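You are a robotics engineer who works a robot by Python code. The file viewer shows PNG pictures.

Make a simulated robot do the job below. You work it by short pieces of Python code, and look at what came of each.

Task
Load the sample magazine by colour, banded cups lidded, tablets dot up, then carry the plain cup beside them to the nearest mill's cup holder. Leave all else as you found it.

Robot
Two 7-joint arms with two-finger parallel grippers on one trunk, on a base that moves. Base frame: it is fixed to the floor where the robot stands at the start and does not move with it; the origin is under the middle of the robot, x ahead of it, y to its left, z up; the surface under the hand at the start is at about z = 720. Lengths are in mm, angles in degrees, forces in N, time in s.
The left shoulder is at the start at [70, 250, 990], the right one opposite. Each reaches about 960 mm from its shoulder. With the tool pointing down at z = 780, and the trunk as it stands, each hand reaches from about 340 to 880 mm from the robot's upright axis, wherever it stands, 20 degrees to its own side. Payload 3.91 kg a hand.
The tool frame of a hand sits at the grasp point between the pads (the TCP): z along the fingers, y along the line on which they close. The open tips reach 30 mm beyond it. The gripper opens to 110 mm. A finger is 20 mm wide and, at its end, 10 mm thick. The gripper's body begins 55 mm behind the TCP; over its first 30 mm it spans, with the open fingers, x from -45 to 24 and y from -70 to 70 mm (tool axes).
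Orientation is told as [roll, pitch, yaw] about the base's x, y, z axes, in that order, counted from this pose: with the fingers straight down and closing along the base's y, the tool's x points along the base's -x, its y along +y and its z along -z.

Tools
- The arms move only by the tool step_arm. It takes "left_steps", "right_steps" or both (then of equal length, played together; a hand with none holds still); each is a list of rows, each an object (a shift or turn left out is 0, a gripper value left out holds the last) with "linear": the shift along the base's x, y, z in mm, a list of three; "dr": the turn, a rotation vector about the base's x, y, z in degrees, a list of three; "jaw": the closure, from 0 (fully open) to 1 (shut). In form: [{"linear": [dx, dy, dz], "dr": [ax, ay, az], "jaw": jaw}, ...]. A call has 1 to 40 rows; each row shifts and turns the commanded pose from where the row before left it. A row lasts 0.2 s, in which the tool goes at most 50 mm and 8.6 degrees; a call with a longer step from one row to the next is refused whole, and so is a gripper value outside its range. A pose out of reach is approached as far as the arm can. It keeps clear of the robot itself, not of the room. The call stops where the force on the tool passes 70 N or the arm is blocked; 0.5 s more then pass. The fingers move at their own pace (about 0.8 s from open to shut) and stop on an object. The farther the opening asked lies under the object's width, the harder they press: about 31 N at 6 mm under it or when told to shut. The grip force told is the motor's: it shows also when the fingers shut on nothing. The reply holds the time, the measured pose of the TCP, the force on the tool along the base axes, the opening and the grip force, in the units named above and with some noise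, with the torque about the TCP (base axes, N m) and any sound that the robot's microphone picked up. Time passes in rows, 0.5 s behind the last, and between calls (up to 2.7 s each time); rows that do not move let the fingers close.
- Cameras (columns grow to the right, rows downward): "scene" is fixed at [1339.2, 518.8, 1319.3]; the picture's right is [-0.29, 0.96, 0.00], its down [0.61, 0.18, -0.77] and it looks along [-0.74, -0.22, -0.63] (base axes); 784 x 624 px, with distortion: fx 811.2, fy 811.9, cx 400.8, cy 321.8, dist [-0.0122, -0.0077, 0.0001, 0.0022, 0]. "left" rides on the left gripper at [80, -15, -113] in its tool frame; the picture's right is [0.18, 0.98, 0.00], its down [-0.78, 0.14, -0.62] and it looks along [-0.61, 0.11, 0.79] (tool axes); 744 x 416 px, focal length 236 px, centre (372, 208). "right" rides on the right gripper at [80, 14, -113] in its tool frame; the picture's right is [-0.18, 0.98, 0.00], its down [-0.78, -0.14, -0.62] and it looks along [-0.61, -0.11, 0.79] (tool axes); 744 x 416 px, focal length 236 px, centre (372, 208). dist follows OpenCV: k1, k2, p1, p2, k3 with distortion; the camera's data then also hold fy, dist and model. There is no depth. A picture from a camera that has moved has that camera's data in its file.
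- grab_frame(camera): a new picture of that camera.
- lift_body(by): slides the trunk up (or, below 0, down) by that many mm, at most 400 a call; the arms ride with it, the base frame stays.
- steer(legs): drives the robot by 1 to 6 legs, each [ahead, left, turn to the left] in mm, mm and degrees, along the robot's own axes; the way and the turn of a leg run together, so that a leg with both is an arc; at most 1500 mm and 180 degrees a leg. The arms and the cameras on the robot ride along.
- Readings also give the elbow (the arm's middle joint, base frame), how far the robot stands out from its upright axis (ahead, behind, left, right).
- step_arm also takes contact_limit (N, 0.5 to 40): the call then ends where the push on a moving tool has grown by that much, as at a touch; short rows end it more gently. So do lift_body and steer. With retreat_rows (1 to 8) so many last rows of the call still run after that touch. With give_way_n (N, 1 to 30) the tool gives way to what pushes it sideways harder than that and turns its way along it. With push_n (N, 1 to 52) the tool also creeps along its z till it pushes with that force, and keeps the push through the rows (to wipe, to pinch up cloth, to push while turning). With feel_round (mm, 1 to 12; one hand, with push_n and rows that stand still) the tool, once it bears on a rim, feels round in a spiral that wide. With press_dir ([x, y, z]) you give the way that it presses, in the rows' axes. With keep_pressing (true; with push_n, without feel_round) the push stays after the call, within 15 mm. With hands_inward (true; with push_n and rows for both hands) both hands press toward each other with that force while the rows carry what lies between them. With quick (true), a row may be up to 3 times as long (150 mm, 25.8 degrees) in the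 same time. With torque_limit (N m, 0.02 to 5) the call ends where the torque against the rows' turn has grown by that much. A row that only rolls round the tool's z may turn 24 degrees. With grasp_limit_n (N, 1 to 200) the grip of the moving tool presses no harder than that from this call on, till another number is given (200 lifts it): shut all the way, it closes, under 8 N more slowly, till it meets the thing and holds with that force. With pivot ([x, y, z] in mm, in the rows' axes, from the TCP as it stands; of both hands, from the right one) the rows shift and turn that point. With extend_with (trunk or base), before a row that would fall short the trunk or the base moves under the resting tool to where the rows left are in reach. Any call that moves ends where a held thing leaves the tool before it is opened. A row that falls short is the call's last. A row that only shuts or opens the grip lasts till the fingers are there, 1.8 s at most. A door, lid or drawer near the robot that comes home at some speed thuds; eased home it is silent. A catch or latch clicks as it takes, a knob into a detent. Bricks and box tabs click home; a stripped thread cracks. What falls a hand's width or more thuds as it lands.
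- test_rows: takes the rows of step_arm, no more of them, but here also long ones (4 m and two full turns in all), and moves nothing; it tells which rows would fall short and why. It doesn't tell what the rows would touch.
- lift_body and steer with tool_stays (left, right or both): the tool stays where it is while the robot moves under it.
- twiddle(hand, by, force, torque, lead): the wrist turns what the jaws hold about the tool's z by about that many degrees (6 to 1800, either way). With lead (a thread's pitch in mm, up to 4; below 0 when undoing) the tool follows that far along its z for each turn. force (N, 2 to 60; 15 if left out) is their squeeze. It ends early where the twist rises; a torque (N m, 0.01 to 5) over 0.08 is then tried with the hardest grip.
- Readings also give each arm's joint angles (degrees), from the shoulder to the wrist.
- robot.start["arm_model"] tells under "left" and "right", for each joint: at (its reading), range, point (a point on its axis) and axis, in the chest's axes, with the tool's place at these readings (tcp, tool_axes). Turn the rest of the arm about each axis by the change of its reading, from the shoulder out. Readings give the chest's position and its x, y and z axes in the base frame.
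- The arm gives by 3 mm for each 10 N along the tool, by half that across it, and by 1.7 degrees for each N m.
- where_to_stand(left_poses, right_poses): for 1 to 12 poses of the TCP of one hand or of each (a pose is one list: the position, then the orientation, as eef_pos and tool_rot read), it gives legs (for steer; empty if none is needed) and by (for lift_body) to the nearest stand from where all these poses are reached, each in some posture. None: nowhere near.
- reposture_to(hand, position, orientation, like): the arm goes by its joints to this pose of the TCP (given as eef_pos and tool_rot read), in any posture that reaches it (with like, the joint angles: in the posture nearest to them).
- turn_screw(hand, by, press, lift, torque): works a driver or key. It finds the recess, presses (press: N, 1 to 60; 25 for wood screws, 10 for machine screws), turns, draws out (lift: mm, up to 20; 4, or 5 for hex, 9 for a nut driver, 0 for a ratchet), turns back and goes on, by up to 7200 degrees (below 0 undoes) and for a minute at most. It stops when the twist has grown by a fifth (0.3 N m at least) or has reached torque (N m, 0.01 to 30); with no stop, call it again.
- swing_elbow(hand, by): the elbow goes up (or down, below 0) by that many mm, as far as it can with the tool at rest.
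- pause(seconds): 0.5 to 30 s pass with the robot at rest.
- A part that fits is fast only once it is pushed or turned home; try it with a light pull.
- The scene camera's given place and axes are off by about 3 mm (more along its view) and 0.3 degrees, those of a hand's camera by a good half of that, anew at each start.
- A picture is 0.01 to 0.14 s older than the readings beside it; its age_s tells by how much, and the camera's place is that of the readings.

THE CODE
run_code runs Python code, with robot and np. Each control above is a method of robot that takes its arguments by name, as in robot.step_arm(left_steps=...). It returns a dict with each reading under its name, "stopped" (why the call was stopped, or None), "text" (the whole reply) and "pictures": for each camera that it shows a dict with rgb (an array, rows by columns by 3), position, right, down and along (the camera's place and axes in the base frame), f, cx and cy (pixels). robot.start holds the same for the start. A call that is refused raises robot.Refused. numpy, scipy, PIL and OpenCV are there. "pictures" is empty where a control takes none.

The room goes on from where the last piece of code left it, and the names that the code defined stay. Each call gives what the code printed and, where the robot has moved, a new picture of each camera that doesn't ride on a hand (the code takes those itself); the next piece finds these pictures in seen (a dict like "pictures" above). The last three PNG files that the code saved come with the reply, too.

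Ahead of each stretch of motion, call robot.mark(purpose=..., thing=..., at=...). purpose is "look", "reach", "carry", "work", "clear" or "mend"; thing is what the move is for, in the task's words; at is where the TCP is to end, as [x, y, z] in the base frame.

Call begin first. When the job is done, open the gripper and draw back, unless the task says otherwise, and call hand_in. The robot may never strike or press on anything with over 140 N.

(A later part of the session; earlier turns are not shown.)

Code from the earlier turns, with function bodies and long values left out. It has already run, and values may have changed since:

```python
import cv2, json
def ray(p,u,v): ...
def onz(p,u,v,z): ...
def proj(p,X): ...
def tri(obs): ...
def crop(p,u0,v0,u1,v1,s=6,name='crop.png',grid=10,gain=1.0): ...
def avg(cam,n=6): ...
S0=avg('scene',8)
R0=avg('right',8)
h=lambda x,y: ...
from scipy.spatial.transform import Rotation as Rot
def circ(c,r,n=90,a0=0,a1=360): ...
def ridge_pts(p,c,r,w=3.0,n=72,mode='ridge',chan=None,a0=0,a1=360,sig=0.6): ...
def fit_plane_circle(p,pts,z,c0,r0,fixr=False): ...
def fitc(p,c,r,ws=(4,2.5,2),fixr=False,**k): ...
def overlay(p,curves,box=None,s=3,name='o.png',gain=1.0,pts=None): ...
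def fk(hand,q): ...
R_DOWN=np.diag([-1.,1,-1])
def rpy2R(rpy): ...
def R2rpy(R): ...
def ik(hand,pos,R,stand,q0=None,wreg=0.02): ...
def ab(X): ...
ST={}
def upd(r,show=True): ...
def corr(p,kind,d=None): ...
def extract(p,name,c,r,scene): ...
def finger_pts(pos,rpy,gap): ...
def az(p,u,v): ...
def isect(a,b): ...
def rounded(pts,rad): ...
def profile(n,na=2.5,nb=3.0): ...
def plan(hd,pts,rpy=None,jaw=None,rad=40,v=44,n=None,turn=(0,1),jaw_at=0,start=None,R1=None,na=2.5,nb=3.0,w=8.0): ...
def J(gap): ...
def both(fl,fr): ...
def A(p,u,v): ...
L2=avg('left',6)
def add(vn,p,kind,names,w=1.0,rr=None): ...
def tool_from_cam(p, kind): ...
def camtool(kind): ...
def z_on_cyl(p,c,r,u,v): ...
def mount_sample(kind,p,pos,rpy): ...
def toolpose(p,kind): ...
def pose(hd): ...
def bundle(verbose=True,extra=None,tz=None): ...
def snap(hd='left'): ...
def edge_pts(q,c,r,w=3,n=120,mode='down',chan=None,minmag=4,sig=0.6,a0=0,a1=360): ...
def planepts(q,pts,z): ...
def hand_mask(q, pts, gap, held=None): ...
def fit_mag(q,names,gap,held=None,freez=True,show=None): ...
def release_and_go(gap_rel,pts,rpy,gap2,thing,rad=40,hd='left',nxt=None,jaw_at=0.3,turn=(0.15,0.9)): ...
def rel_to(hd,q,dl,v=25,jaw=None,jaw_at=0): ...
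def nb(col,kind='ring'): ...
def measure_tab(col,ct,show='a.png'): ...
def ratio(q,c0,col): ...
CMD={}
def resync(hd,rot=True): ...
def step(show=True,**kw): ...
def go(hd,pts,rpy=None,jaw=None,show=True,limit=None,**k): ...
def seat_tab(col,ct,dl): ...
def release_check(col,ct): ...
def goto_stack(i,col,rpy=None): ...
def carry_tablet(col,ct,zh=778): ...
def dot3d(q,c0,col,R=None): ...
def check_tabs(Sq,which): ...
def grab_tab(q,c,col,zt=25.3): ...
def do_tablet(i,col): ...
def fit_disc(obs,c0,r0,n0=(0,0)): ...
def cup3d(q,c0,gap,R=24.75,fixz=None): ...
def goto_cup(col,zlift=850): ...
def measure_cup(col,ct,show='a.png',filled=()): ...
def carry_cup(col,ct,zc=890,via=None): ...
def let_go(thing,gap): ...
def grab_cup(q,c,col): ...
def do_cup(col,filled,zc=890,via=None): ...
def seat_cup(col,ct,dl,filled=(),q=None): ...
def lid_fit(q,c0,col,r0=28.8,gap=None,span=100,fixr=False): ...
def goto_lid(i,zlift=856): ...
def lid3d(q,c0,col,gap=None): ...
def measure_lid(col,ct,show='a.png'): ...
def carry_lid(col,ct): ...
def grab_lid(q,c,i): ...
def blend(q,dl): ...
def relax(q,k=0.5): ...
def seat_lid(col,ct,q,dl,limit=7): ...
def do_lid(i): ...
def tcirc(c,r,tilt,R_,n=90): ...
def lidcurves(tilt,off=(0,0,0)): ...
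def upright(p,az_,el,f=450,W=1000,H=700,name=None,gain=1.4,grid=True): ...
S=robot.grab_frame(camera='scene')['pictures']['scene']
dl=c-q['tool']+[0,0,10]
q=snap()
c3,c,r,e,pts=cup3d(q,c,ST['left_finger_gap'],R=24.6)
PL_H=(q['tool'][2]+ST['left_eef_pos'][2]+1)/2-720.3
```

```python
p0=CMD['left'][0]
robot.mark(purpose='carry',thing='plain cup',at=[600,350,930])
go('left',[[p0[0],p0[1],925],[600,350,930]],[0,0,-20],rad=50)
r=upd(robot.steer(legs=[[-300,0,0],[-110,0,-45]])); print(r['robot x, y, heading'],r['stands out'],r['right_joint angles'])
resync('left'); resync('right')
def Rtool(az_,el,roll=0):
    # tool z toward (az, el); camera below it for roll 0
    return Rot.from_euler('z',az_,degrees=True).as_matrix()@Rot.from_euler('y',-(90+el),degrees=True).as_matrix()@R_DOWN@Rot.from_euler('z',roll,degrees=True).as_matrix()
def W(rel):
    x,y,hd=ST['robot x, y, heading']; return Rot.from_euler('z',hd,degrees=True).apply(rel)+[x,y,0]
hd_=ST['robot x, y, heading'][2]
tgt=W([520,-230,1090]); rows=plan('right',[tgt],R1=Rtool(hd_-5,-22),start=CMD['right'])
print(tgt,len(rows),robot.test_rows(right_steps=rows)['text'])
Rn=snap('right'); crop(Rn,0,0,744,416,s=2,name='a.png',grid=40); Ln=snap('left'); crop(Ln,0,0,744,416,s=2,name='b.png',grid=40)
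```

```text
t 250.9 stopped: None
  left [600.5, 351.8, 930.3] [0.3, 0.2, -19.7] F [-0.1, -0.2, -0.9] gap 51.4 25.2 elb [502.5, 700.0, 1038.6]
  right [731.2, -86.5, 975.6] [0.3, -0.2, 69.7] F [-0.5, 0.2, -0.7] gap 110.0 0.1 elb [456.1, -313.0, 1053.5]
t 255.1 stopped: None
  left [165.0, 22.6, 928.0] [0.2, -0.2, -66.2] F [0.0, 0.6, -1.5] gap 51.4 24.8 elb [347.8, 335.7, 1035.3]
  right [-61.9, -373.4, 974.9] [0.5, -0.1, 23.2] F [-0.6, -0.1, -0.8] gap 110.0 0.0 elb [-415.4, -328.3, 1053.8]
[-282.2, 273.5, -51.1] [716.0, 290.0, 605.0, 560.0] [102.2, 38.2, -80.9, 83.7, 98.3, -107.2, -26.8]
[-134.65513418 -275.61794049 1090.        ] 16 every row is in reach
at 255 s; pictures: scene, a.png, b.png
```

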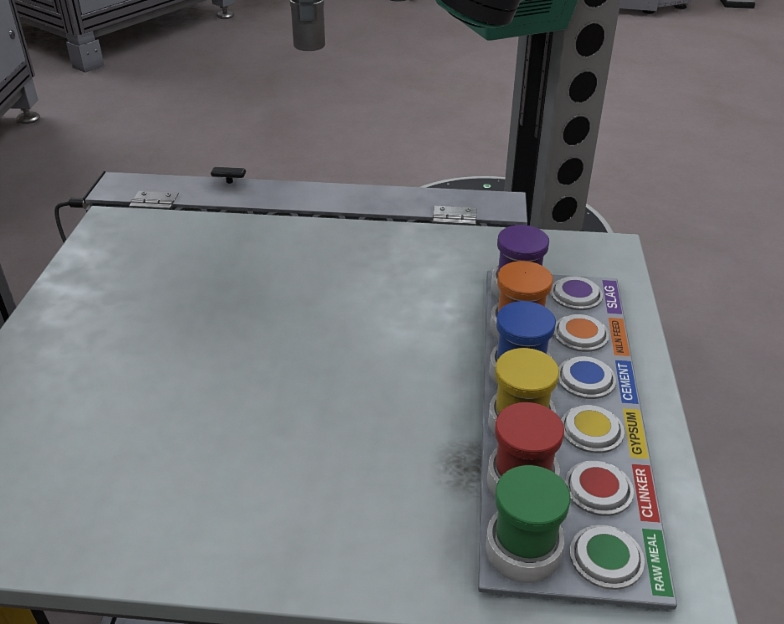

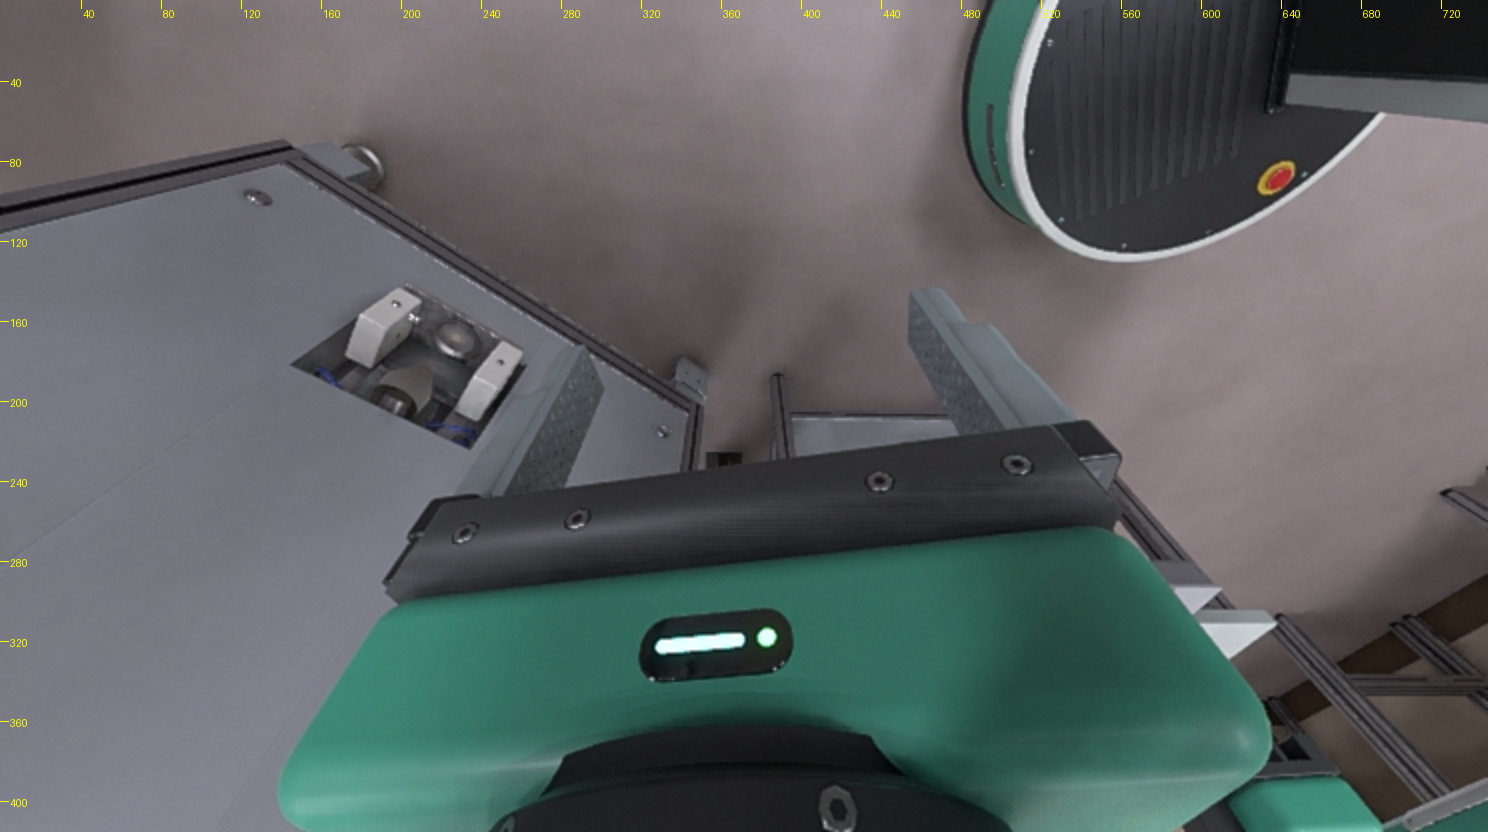

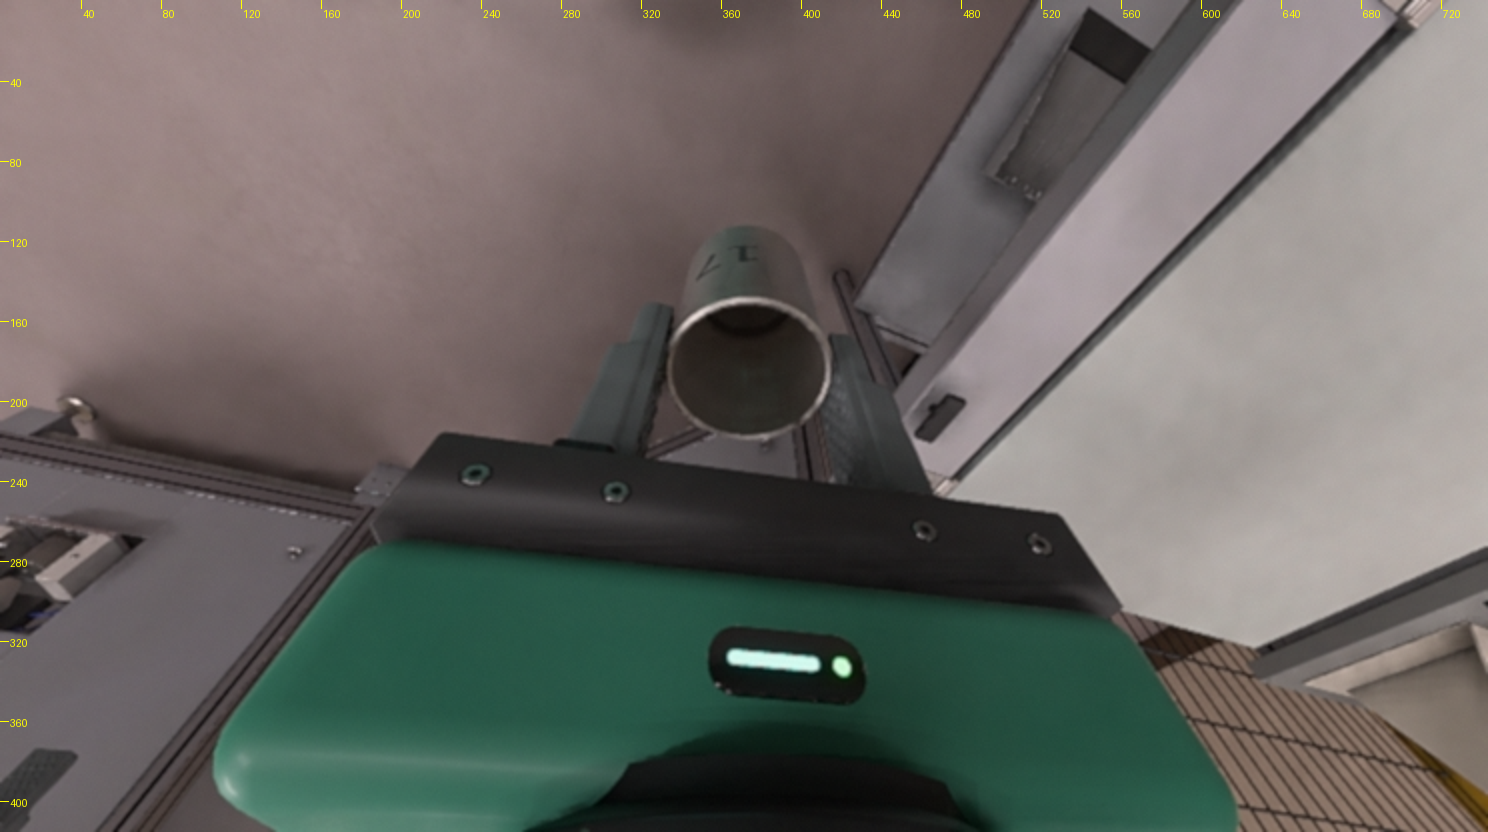

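```python
print(Rn['position'],Ln['position'])
print('foot',onz(Rn,*h(365,165),10).round(),'foot2',onz(Rn,*h(692,365),0).round())
for nm,a,b in [('screw R-low',(662,432),(293,552)),('niche low corner near post',(527,367),(145,540)),('frame corner',(700,408),(372,508)),('block screw',(501,362),(97,537))]:
    X,res=tri([(Rn,*h(*a)),(Ln,*h(*b))]); print(nm,X.round(),np.round(res,1))
U1=upright(Rn,-35,-45,f=520,name='a.png',gain=1.3); U2=upright(Ln,-90,-20,f=520,name='b.png',gain=1.5)
crop(Rn,130,125,280,240,s=8,name='c.png',gain=1.4)
```

```text
[-140.76157743 -393.27081485 1091.02340055] [ 119.62980603   88.71439277 1042.45482297]
foot [  214. -1100.    10.] foot2 [ 546. -374.    0.]
screw R-low [  29. -382.  842.] [38.2 38.2]
niche low corner near post [ -46. -429.  868.] [65.1 65.1]
frame corner [  53. -362.  790.] [30.7 30.7]
block screw [ -63. -427.  882.] [71.9 71.9]
at 255 s; pictures: a.png, b.png, c.png
```

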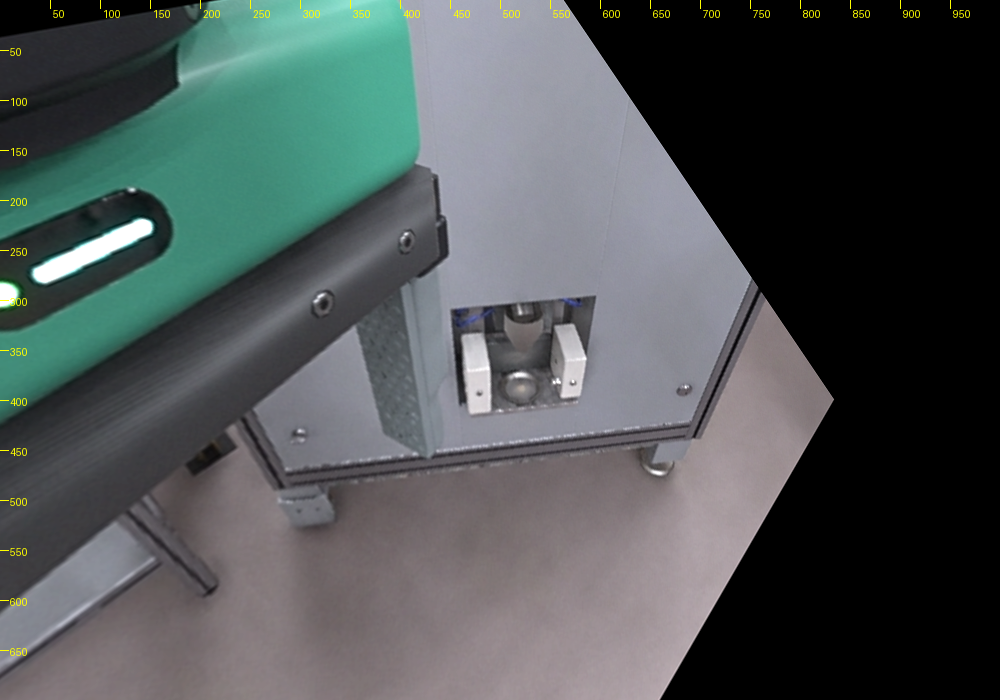

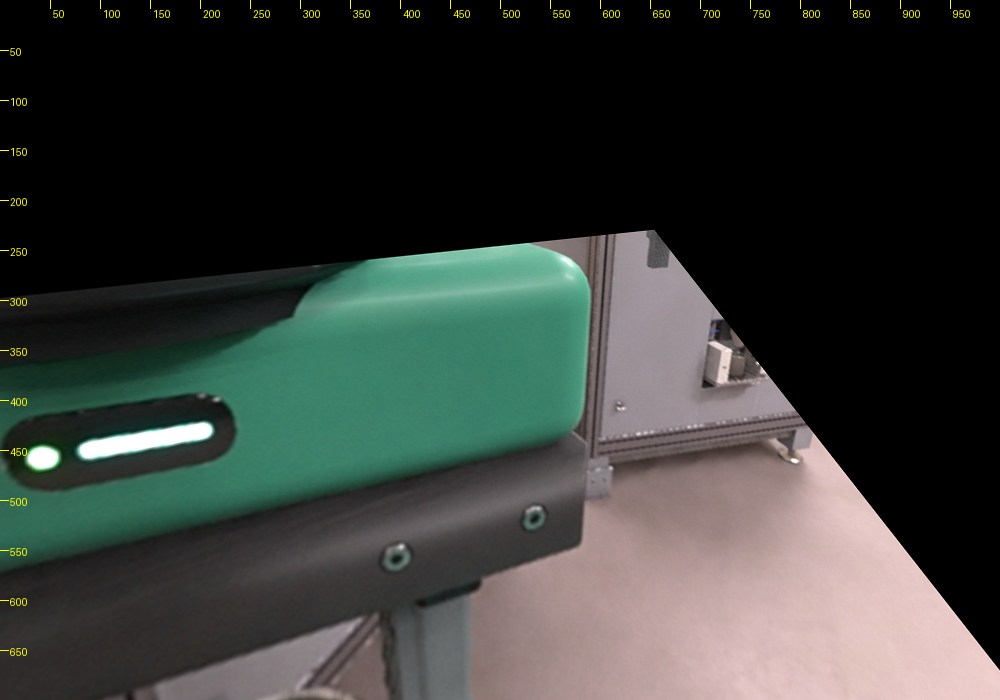

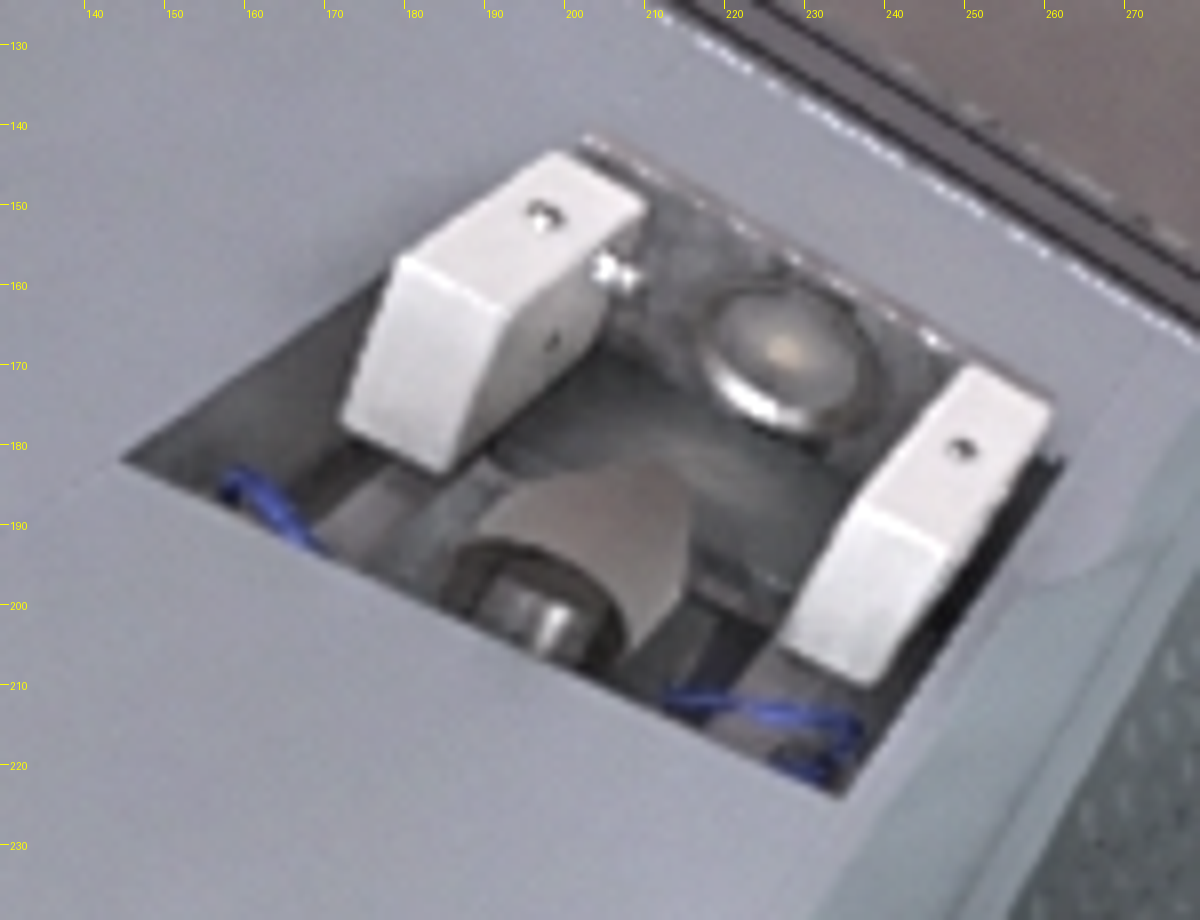

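```python
R3=Rn; L4=Ln
print('machine 2 feet',onz(Ln,*h(375,478),0).round(),onz(Ln,*h(75,405),10).round())
tgt=W([500,-250,1090]); rows=plan('right',[tgt],R1=Rtool(-72,-22),start=CMD['right'])
t=robot.test_rows(right_steps=rows)['text']; print(tgt,len(rows),t)
if t.startswith('every'):
    robot.mark(purpose='look',thing="nearest mill's cup holder",at=tgt.tolist())
    r=step(right_steps=rows); print(r['right_joint angles'],r['stands out'])
    R4=snap('right'); U=upright(R4,-72,0,f=420,W=1400,H=800,name='a.png',gain=1.1); crop(R4,0,0,744,416,s=2,name='b.png',grid=40)
```

```text
machine 2 feet [ -240. -1448.     0.] [ -962. -1583.    10.]
[-162.77925831 -272.61233868 1090.        ] 17 every row is in reach
t 259.6 stopped: None
  left [163.7, 21.9, 930.4] [0.1, -0.2, -66.2] F [-0.2, -0.2, -1.6] gap 51.4 24.6 elb [348.6, 335.2, 1038.3]
  right [-164.9, -272.8, 1092.1] [0.2, -68.3, -71.8] F [0.0, -0.2, 0.0] gap 110.0 0.1 elb [-531.1, -302.5, 1110.9]
[119.0, 52.5, -84.1, 136.7, 54.0, -108.5, 90.6] [553.0, 290.0, 605.0, 627.0]
at 260 s; pictures: scene, a.png, b.png
```

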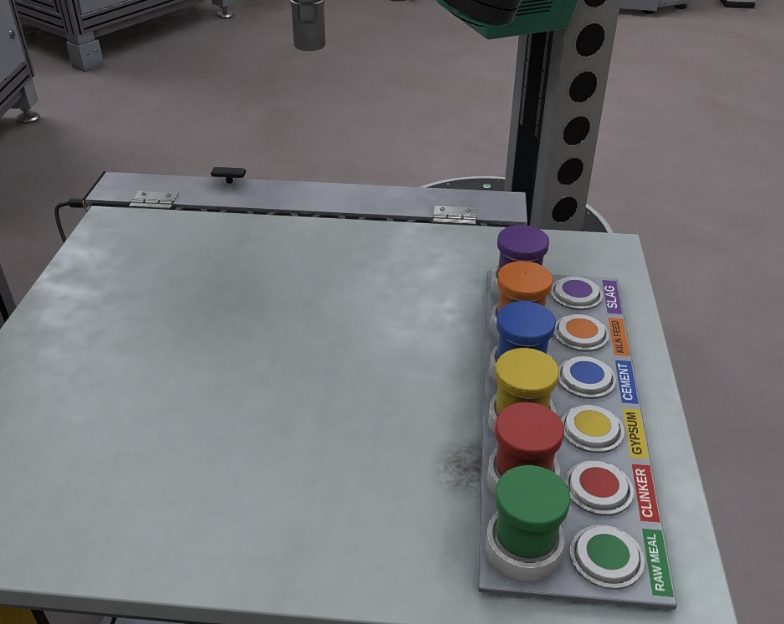

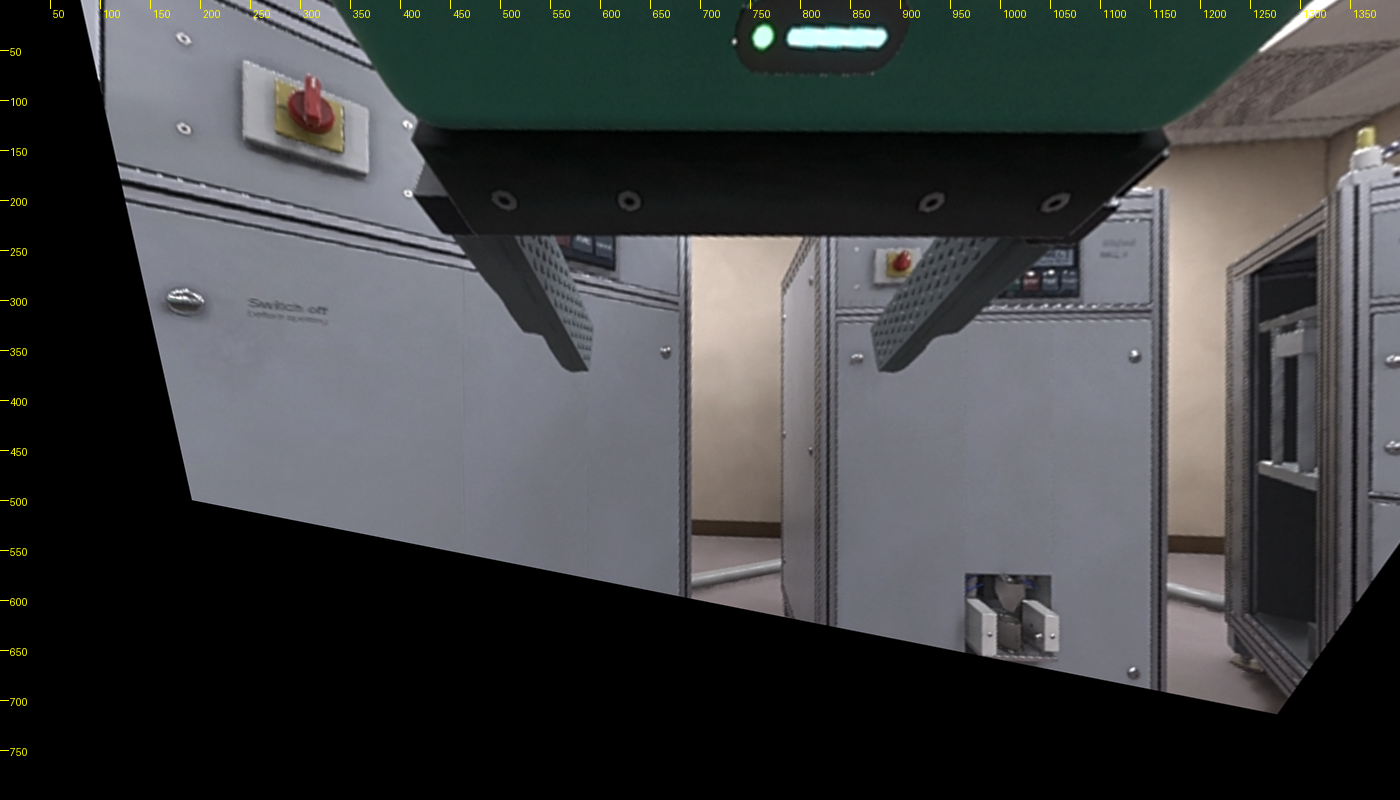

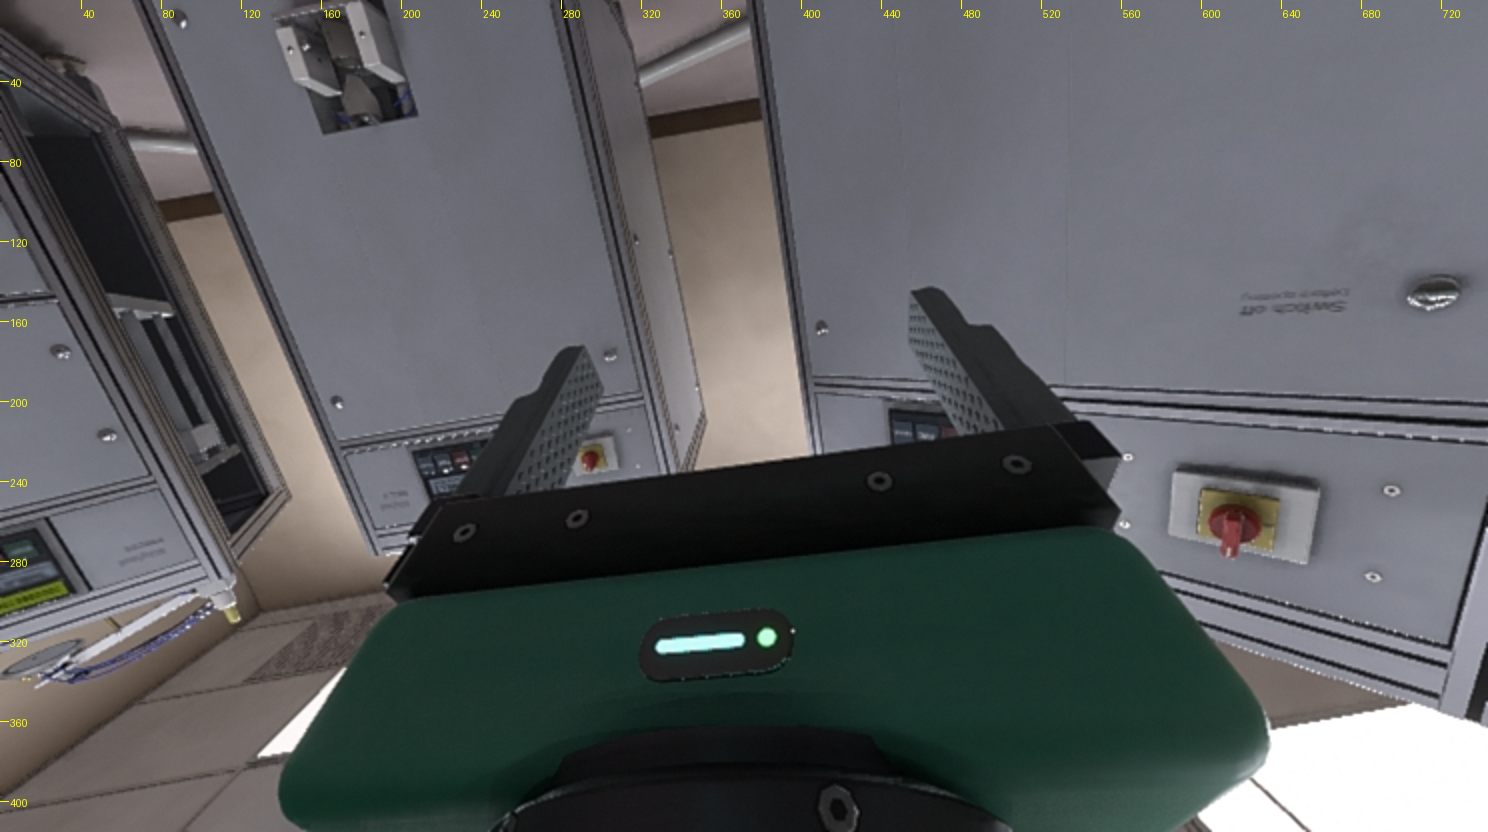

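```python
U=upright(R4,-117,16,f=2200,W=600,H=350,name='a.png',gain=1.5)
V=upright(R4,-108,-21,f=2600,W=700,H=700,name='b.png',gain=1.7)
# front plane from the foot of the panel and the post
for nm,uv in {'panel low right':(288,163),'panel low left':(698,408)}.items():
    for z in(150,170,190): print(nm,z,onz(R3,*h(*uv),z).round())
def aU(v,u,w):
    d=ray(v,u,w); return np.degrees(np.arctan2(d[1],d[0]))
U=upright(R4,-72,0,f=420,W=1400,H=800)
print('right post',isect(az(U,685,450),az(R3,0,107)), 'left post',isect(az(U,103,80),az(R0,0,155)))
U5=upright(R3,-37,-48,f=2000,W=1000,H=900,name='c.png',gain=1.4)
```

```text
panel low right 150 [  195. -1140.   150.]
panel low right 170 [  188. -1125.   170.]
panel low right 190 [  181. -1109.   190.]
panel low left 150 [ 572. -343.  150.]
panel low left 170 [ 557. -344.  170.]
panel low left 190 [ 542. -345.  190.]
right post [  143.67374914 -1064.87394697] left post [ 544.28846805 -363.66662331]
at 260 s; pictures: a.png, b.png, c.png
```

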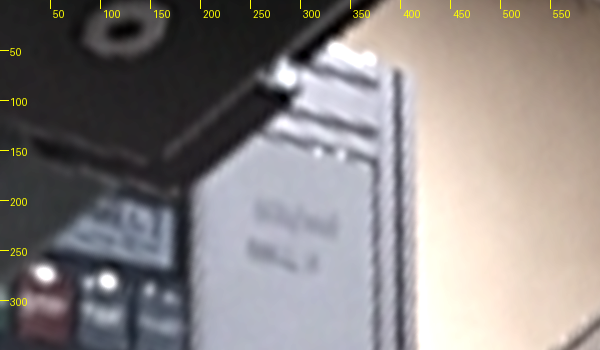

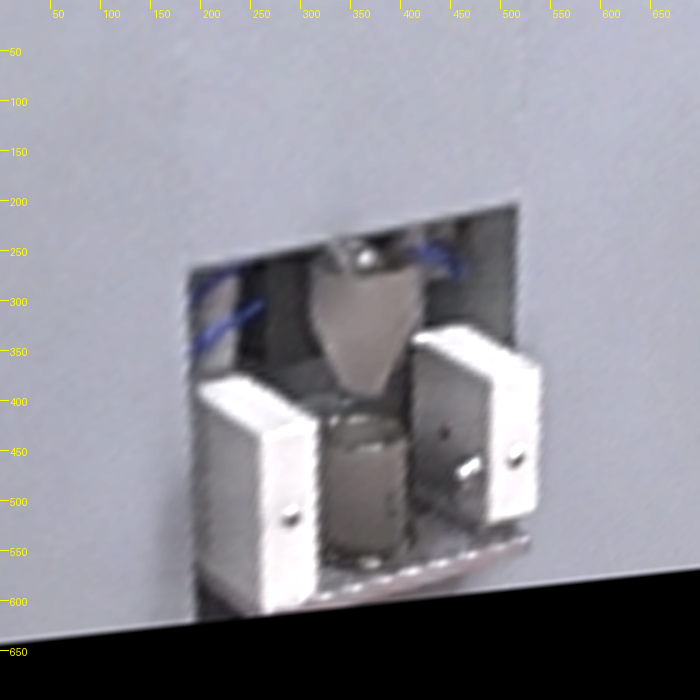

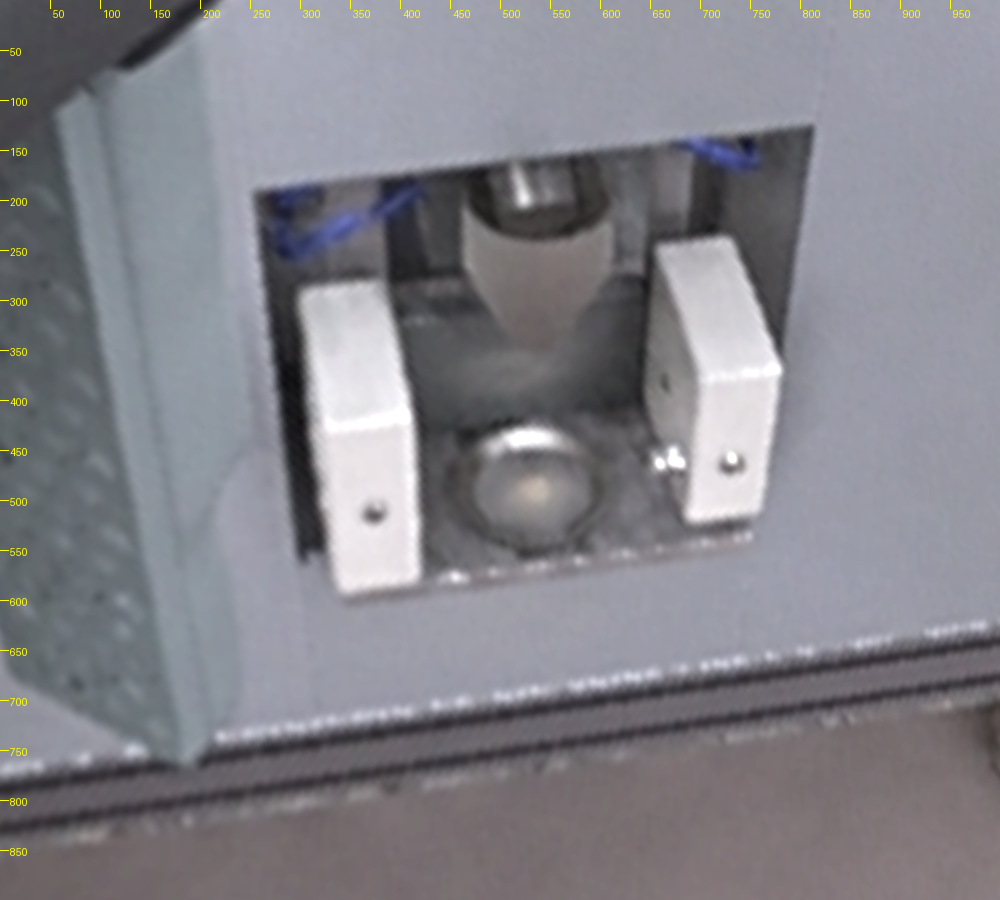

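```python
a_=onz(R3,*h(288,163),170); b_=onz(R3,*h(698,408),170); t_=(a_-b_); t_/=np.linalg.norm(t_); print(np.degrees(np.arctan2(t_[1],t_[0]))+90)
a_=onz(U5,815,124,600); b_=onz(U5,255,190,600); t_=(a_-b_); print(np.degrees(np.arctan2(t_[1],t_[0]))+90)
MH=-25.3
def mframe(MH,P0=(544,-363)):
    f=np.array([np.cos(np.radians(MH)),np.sin(np.radians(MH)),0]); l=np.array([-f[1],f[0],0]); return np.r_[P0,0.],f,l
M0,MF,ML=mframe(MH)
def toM(X): X=np.array(X,float)-M0; return np.array([X@MF,X@ML,X[...,2]]).T
def fromM(m): m=np.array(m,float); return M0+m[...,0:1]*MF+m[...,1:2]*ML+m[...,2:3]*np.array([0,0,1.])
def onfront(p,u,v,dep=0):
    d=ray(p,u,v); o=np.array(p['position']); return toM(o+d*(dep-(o-M0)@MF)/(d@MF))
for nm,uv in {'TL':(255,190),'TR':(815,124),'BL':(300,562)}.items(): print(nm,onfront(U5,*uv).round())
print('screws',onfront(R3,*h(258,197)).round(),onfront(R3,*h(662,432)).round(),'upper',onfront(U,185,300).round(),onfront(U,665,352).round())
print('stereo post',isect(az(R3,*h(698,408)),az(R0,0,155)))
for dep in(-40,-60,-80,-100):
    print(dep,[onfront(U5,*uv,dep).round().tolist() for uv in [(336,597),(421,588),(686,523),(762,516),(316,428),(410,416),(696,378),(782,368),(752,540)]])
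for z in(400,410,420,430): print('seat',z,toM(onz(U5,530,487,z)).round(),np.linalg.norm(onz(U5,460,495,z)-onz(U5,600,480,z)).round())
for dep in(-20,0,20): print('funnel',dep,onfront(U5,535,348,dep).round(),onfront(U5,463,215,dep).round(),onfront(U5,612,205,dep).round())
print('camera',toM(R3['position']).round(),'robot',toM([-282,273.5,0]).round())
```

```text
-25.306868790679957
-26.668373872274444
TL [   0. -348.  578.]
TR [   0. -577.  573.]
BL [   0. -348.  346.]
screws [   0. -796.  300.] [  0. -58. 325.] upper [  -0.  -56. 1175.] [  -0. -798. 1177.]
stereo post [ 542.58623195 -344.89739182]
-40 [[-40.0, -361.0, 366.0], [-40.0, -400.0, 362.0], [-40.0, -525.0, 378.0], [-40.0, -563.0, 375.0], [-40.0, -359.0, 480.0], [-40.0, -399.0, 479.0], [-40.0, -523.0, 476.0], [-40.0, -561.0, 474.0], [-40.0, -559.0, 358.0]]
-60 [[-60.0, -359.0, 391.0], [-60.0, -397.0, 388.0], [-60.0, -518.0, 404.0], [-60.0, -554.0, 400.0], [-60.0, -358.0, 502.0], [-60.0, -396.0, 500.0], [-60.0, -516.0, 497.0], [-60.0, -553.0, 496.0], [-60.0, -551.0, 384.0]]
-80 [[-80.0, -358.0, 417.0], [-80.0, -394.0, 414.0], [-80.0, -511.0, 429.0], [-80.0, -545.0, 425.0], [-80.0, -356.0, 523.0], [-80.0, -393.0, 522.0], [-80.0, -509.0, 519.0], [-80.0, -544.0, 517.0], [-80.0, -542.0, 409.0]]
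-100 [[-100.0, -356.0, 442.0], [-100.0, -392.0, 439.0], [-100.0, -504.0, 454.0], [-100.0, -537.0, 450.0], [-100.0, -355.0, 545.0], [-100.0, -390.0, 544.0], [-100.0, -501.0, 541.0], [-100.0, -536.0, 539.0], [-100.0, -534.0, 435.0]]
seat 400 [ -22. -455.  400.] 65.0
seat 410 [ -30. -453.  410.] 64.0
seat 420 [ -39. -451.  420.] 63.0
seat 430 [ -47. -449.  430.] 62.0
funnel -20 [ -20. -457.  488.] [ -20. -427.  568.] [ -20. -487.  562.]
funnel 0 [   0. -461.  467.] [   0. -430.  550.] [   0. -493.  544.]
funnel 20 [  20. -466.  446.] [  20. -434.  532.] [  20. -499.  526.]
camera [-606. -320. 1091.] robot [-1019.   222.     0.]
at 260 s; pictures: none, as the robot has not moved
```

```python
MH=-26.8; M0,MF,ML=mframe(MH)
def stand():
    c=ST['chest position']; A_=np.array(ST['chest axes']); return (c[0],c[1],np.degrees(np.arctan2(A_[0][1],A_[0][0])),c[2])
def sim(hd,rows,start=None,q0=None,st=None,every=3):
    p,R_=start or CMD[hd]; q=np.array(q0 if q0 is not None else ST[hd+'_joint angles'],float); st=st or stand()
    for i,row in enumerate(rows):
        p=p+np.array(row.get('linear',[0,0,0])); R_=Rot.from_rotvec(np.radians(row.get('dr',[0,0,0]))).as_matrix()@R_
        q,e=ik(hd,p,R_,st,q,wreg=0.05)
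        if i%every==every-1 or i==len(rows)-1: print(i,q.round(),round(e,1),fk(hd,q)[2][3].round())
    return q
def plan_rot(hd,pts,Rf,jaw=None,n=None,v=44,w=8.0,rad=60,jaw_at=0,start=None,nb=3):
    p0,R0_=start or CMD[hd]
    path=rounded([p0]+list(pts),rad); sl=np.r_[0,np.cumsum(np.linalg.norm(np.diff(path,axis=0),axis=1))]
    m=n or 2
    while True:
        f=profile(m,2.5,nb); Rs=[R0_]+[Rf(x) for x in f[1:]]
        rv=[np.degrees(Rot.from_matrix(Rs[i+1]@Rs[i].T).as_rotvec()) for i in range(m)]
        if np.diff(f).max()*sl[-1]<=v and max(np.linalg.norm(x) for x in rv)<=w: break
        m+=1
    Pp=np.stack([np.interp(f*sl[-1],sl,path[:,i]) for i in range(3)],1); rows=[]
    for i in range(m):
        row={'linear':(Pp[i+1]-Pp[i]).round(3).tolist(),'dr':rv[i].round(4).tolist()}
        if jaw is not None and f[i+1]>=jaw_at: row['jaw']=float(jaw)
        rows.append(row)
    return rows
Lq=snap('left'); hd_=ST['robot x, y, heading'][2]
c3,c,r,e,pts=cup3d(Lq,Lq['tool']+Lq['Rtool']@[0,-0.3,9],51.4,R=24.6); print('cup rim in left',Lq['Rtool'].T@(c-Lq['tool']),r)
CB=Lq['tool']+Lq['Rtool']@[0,-0.3,80.5]; print('cup bottom',CB)
HA=hd_+55; GH=28; GZ=14
u=np.array([np.cos(np.radians(HA)),np.sin(np.radians(HA)),0])
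GRASP=CB+[0,0,GH]-u*GZ; PRE=GRASP-u*75
for sgn in(1,-1):
    Rf=lambda f:Rtool(-72+(HA+72)*min(1,f/0.9),-22*(1-min(1,f/0.9)),sgn*180*min(1,f/0.9))
    rows=plan_rot('right',[PRE-u*60,PRE],Rf,jaw=J(80))
    print('roll',sgn,len(rows),robot.test_rows(right_steps=rows+[{'linear':(u*25).tolist()}]*3)['text']); sim('right',rows,every=4)
```

```text
cup rim in left [ 1.0068535  -0.22328749  8.99752961] 24.836307300518477
cup bottom [165.51688762  24.02204133 850.44116726]
roll 1 30 right hand would fall short: row 6, 7, 8, 9, 10, 11, 12, 13, 14, 15, 16, 17 (row 6: joint 4 at its end (1 is at the shoulder); short by 7.0 mm and 3.0 degrees; another posture of the arm reaches the last pose; with extend_with the robot looks for a place from which the rows are in reach)
3 [ 113.   49.  -82.  141.   48. -106.  112.] 0.0 [ 319. -543.  109.]
7 [ 103.   44.  -78.  144.   39. -103.  139.] 17.4 [ 359. -516.   72.]
11 [ 92.  38. -76. 144.  27. -98. 163.] 40.3 [ 395. -481.   17.]
15 [ 64.  29. -64. 144.   8. -90. 172.] 47.4 [ 394. -427. -149.]
19 [ 32.  16. -49. 144.  -0. -72. 172.] 33.8 [ 286. -349. -321.]
23 [ 11.   4. -42. 144.  11. -60. 172.] 0.0 [ 159. -268. -389.]
27 [  8.  -5. -41. 134.  18. -55. 171.] 0.0 [ 136. -204. -391.]
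29 [  8.  -6. -41. 133.  17. -54. 171.] 0.0 [ 141. -197. -390.]
roll -1 34 right hand would fall short: row 7, 8, 9, 10, 11, 12, 13, 14, 15, 16, 17, 18, 19, 20, 21, 22, 23, 24, 25, 26, 27, 28, 29 (row 7: joint 4 at its end (1 is at the shoulder); short by 11.0 mm and 6.0 degrees; another posture of the arm reaches the last pose; with extend_with the robot looks for a place from which the rows are in reach)
3 [ 119.   50.  -88.  140.   51. -104.   76.] 0.0 [ 304. -546.  133.]
7 [120.  46. -95. 144.  45. -96.  55.] 10.9 [ 318. -527.  146.]
11 [ 121.   40. -102.  144.   37.  -88.   34.] 33.9 [ 341. -494.  163.]
15 [ 122.   33. -111.  144.   24.  -81.   17.] 46.4 [ 364. -452.  178.]
19 [ 123.   24. -123.  144.    6.  -78.    4.] 44.5 [ 385. -396.  194.]
23 [ 126.   10. -136.  144.  -11.  -81.   -6.] 26.7 [ 394. -309.  224.]
27 [ 130.   -4. -143.  142.  -20.  -86.  -17.] 0.0 [ 382. -211.  243.]
31 [ 130.  -11. -143.  134.  -21.  -83.  -21.] 0.0 [ 377. -166.  238.]
33 [ 129.  -11. -142.  133.  -20.  -82.  -21.] 0.0 [ 377. -163.  237.]
at 260 s; pictures: scene
```

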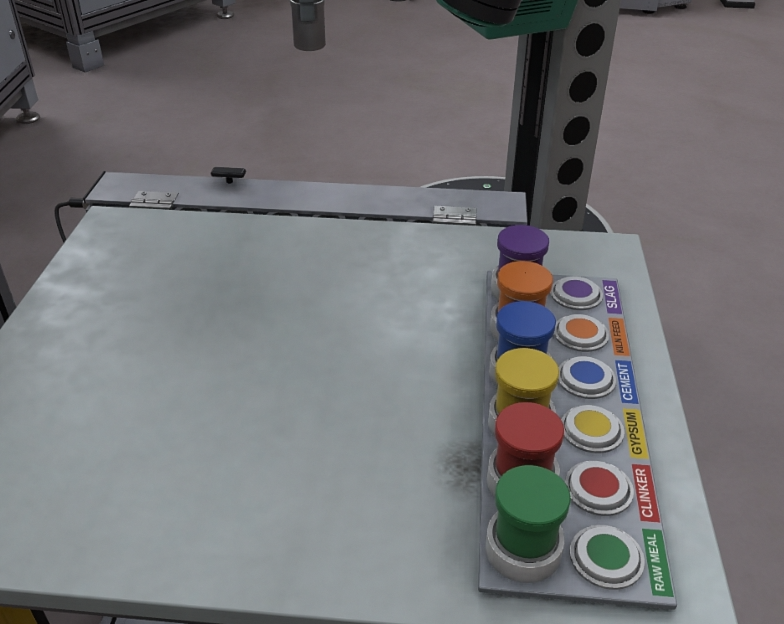

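```python
for rel,HAr in [((670,20),25),((680,-20),20),((660,60),35)]:
    LT=W([rel[0],rel[1],935]); CB=LT+[0,0,-80.5]; HA=hd_+HAr
    u=np.array([np.cos(np.radians(HA)),np.sin(np.radians(HA)),0]); GRASP=CB+[0,0,GH]-u*GZ; PRE=GRASP-u*75
    Rf=lambda f:Rtool(-72+(HA+72)*f,-22*(1-f),-180*f)
    ra=plan_rot('right',[PRE-u*25,PRE],Rf,jaw=J(80),rad=20)
    la=plan('left',[LT],[0,0,hd_-20],start=CMD['left'],n=len(ra))
    z3=[{'linear':[0,0,0]}]*3
    print(rel,HAr,len(ra),robot.test_rows(right_steps=ra+[{'linear':(u*25).tolist()}]*3,left_steps=la+z3)['text']); q_=sim('right',ra,every=6)
```

```text
(670, 20) 25 28 every row is in reach
5 [ 119.   48.  -95.  139.   44. -100.   63.] 0.0 [ 315. -535.  136.]
11 [ 121.   41. -111.  140.   29.  -90.   31.] 0.0 [ 340. -499.  156.]
17 [ 124.   29. -128.  137.   12.  -82.    4.] 0.0 [ 371. -430.  189.]
23 [ 125.   11. -144.  130.   -3.  -81.  -17.] 0.0 [ 399. -317.  214.]
27 [ 124.    7. -147.  124.   -9.  -78.  -29.] 0.0 [ 404. -293.  212.]
(680, -20) 20 28 every row is in reach
5 [ 119.   48.  -95.  139.   44. -100.   63.] 0.0 [ 312. -538.  134.]
11 [ 121.   42. -112.  140.   29.  -90.   30.] 0.0 [ 335. -506.  153.]
17 [ 124.   31. -129.  137.   12.  -84.    4.] 0.0 [ 366. -443.  185.]
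23 [ 125.   14. -145.  130.   -2.  -83.  -18.] 0.0 [ 396. -335.  212.]
27 [ 124.   11. -147.  125.   -7.  -80.  -32.] 0.0 [ 404. -321.  205.]
(660, 60) 35 29 every row is in reach
5 [119.  48. -95. 139.  44. -99.  63.] 0.0 [ 313. -537.  134.]
11 [ 120.   42. -109.  140.   28.  -86.   31.] 0.0 [ 337. -507.  150.]
17 [ 122.   32. -126.  137.    9.  -77.    5.] 0.0 [ 366. -450.  177.]
23 [ 123.   17. -140.  130.  -10.  -73.  -16.] 0.0 [ 397. -356.  200.]
28 [ 124.    8. -147.  122.  -19.  -71.  -27.] 0.0 [ 405. -300.  208.]
at 260 s; pictures: scene
```

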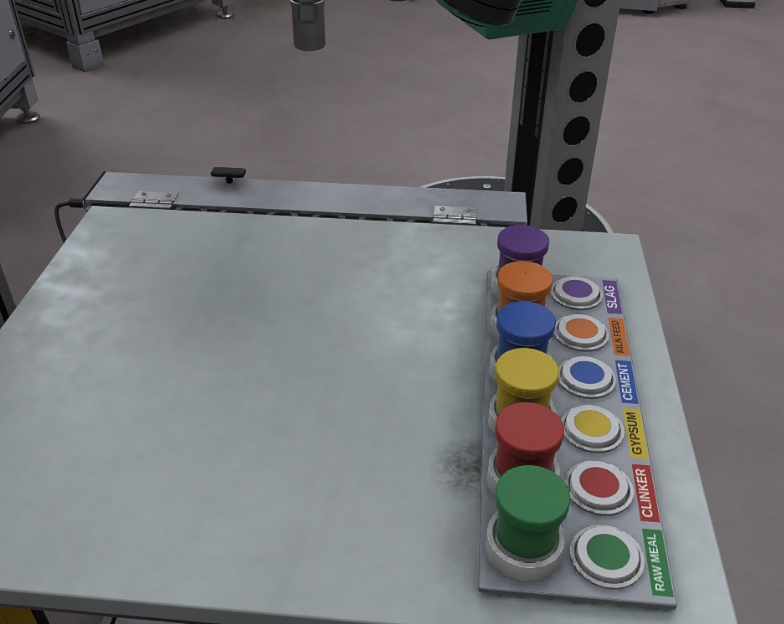

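```python
from scipy.spatial import cKDTree
def box(x,y,z,s=8):
    g=np.meshgrid(*[np.linspace(a,b,max(2,int((b-a)/s)+1)) for a,b in(x,y,z)]); return np.stack([k.ravel() for k in g],1)
def handpts(gap,cup=None):
    P_=[box((-45,24),(-72,72),(-85,-55)),box((-50,40),(-100,100),(-135,-85)),box((30,105),(-40,40),(-145,-90)),box((-55,55),(-55,55),(-245,-135),12),
        box((-10,10),(gap/2,gap/2+15),(-55,30),5),box((-10,10),(-gap/2-15,-gap/2),(-55,30),5)]
    if cup is not None: P_.append(cup)
    return np.concatenate(P_)
def poses(start,rows):
    p,R_=start; out=[]
    for row in rows:
        p=p+np.array(row.get('linear',[0,0,0])); R_=Rot.from_rotvec(np.radians(row.get('dr',[0,0,0]))).as_matrix()@R_; out.append((p,R_))
    return out
cupL=np.concatenate([circ([0,0,z],26,24) for z in np.arange(9,81,6)])
LT=W([670,20,935]); CB=LT+[0,0,-80.5]; HA=hd_+25
u=np.array([np.cos(np.radians(HA)),np.sin(np.radians(HA)),0]); GRASP=CB+[0,0,GH]-u*GZ; PRE=GRASP-u*75
g=lambda f:min(1,f/0.92)
Rf=lambda f:Rtool(-72+(HA+72)*g(f),-22*(1-g(f)),-180*g(f))
ra=plan_rot('right',[PRE-u*25,PRE],Rf,jaw=J(80),rad=20)
la=plan('left',[LT],[0,0,hd_-20],start=CMD['left'],n=len(ra))
HL,HR=handpts(51,cupL),handpts(110)
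print([round(cKDTree(HL@Rl.T+pl).query(HR@Rr.T+pr)[0].min()) for (pl,Rl),(pr,Rr) in zip(poses(CMD['left'],la),poses(CMD['right'],ra))])
t=robot.test_rows(right_steps=ra,left_steps=la)['text']; print(len(ra),t)
if t.startswith('every'):
    robot.mark(purpose='reach',thing='plain cup (handover to a side grip)',at=GRASP.tolist())
    r=step(left_steps=la,right_steps=ra); print(r['right_joint angles'],r['left_joint angles'])
    Rq=snap('right'); Lq=snap('left'); crop(Rq,0,0,744,416,s=2,name='a.png',grid=40); crop(Lq,0,0,744,416,s=2,name='b.png',grid=40)
```

```text
[208, 204, 194, 177, 162, 151, 144, 139, 136, 138, 144, 145, 139, 126, 108, 91, 71, 52, 38, 34, 32, 27, 30, 43, 46, 54, 56, 56, 50, 44, 42]
31 every row is in reach
t 266.1 stopped: None
  left [154.0, -233.2, 936.3] [-0.2, -0.3, -70.8] F [-0.4, 0.0, -2.2] gap 51.4 24.3 elb [256.0, 118.1, 1054.2]
  right [70.6, -194.5, 884.8] [-42.4, 89.7, 111.5] F [0.7, 0.1, -0.1] gap 80.2 0.1 elb [-340.5, -313.7, 1081.4]
[107.1, 26.7, -125.8, 125.9, -14.1, -73.1, -57.0] [99.4, 12.9, -82.9, 69.9, 95.3, -101.2, 38.5]
at 266 s; pictures: scene, a.png, b.png
```

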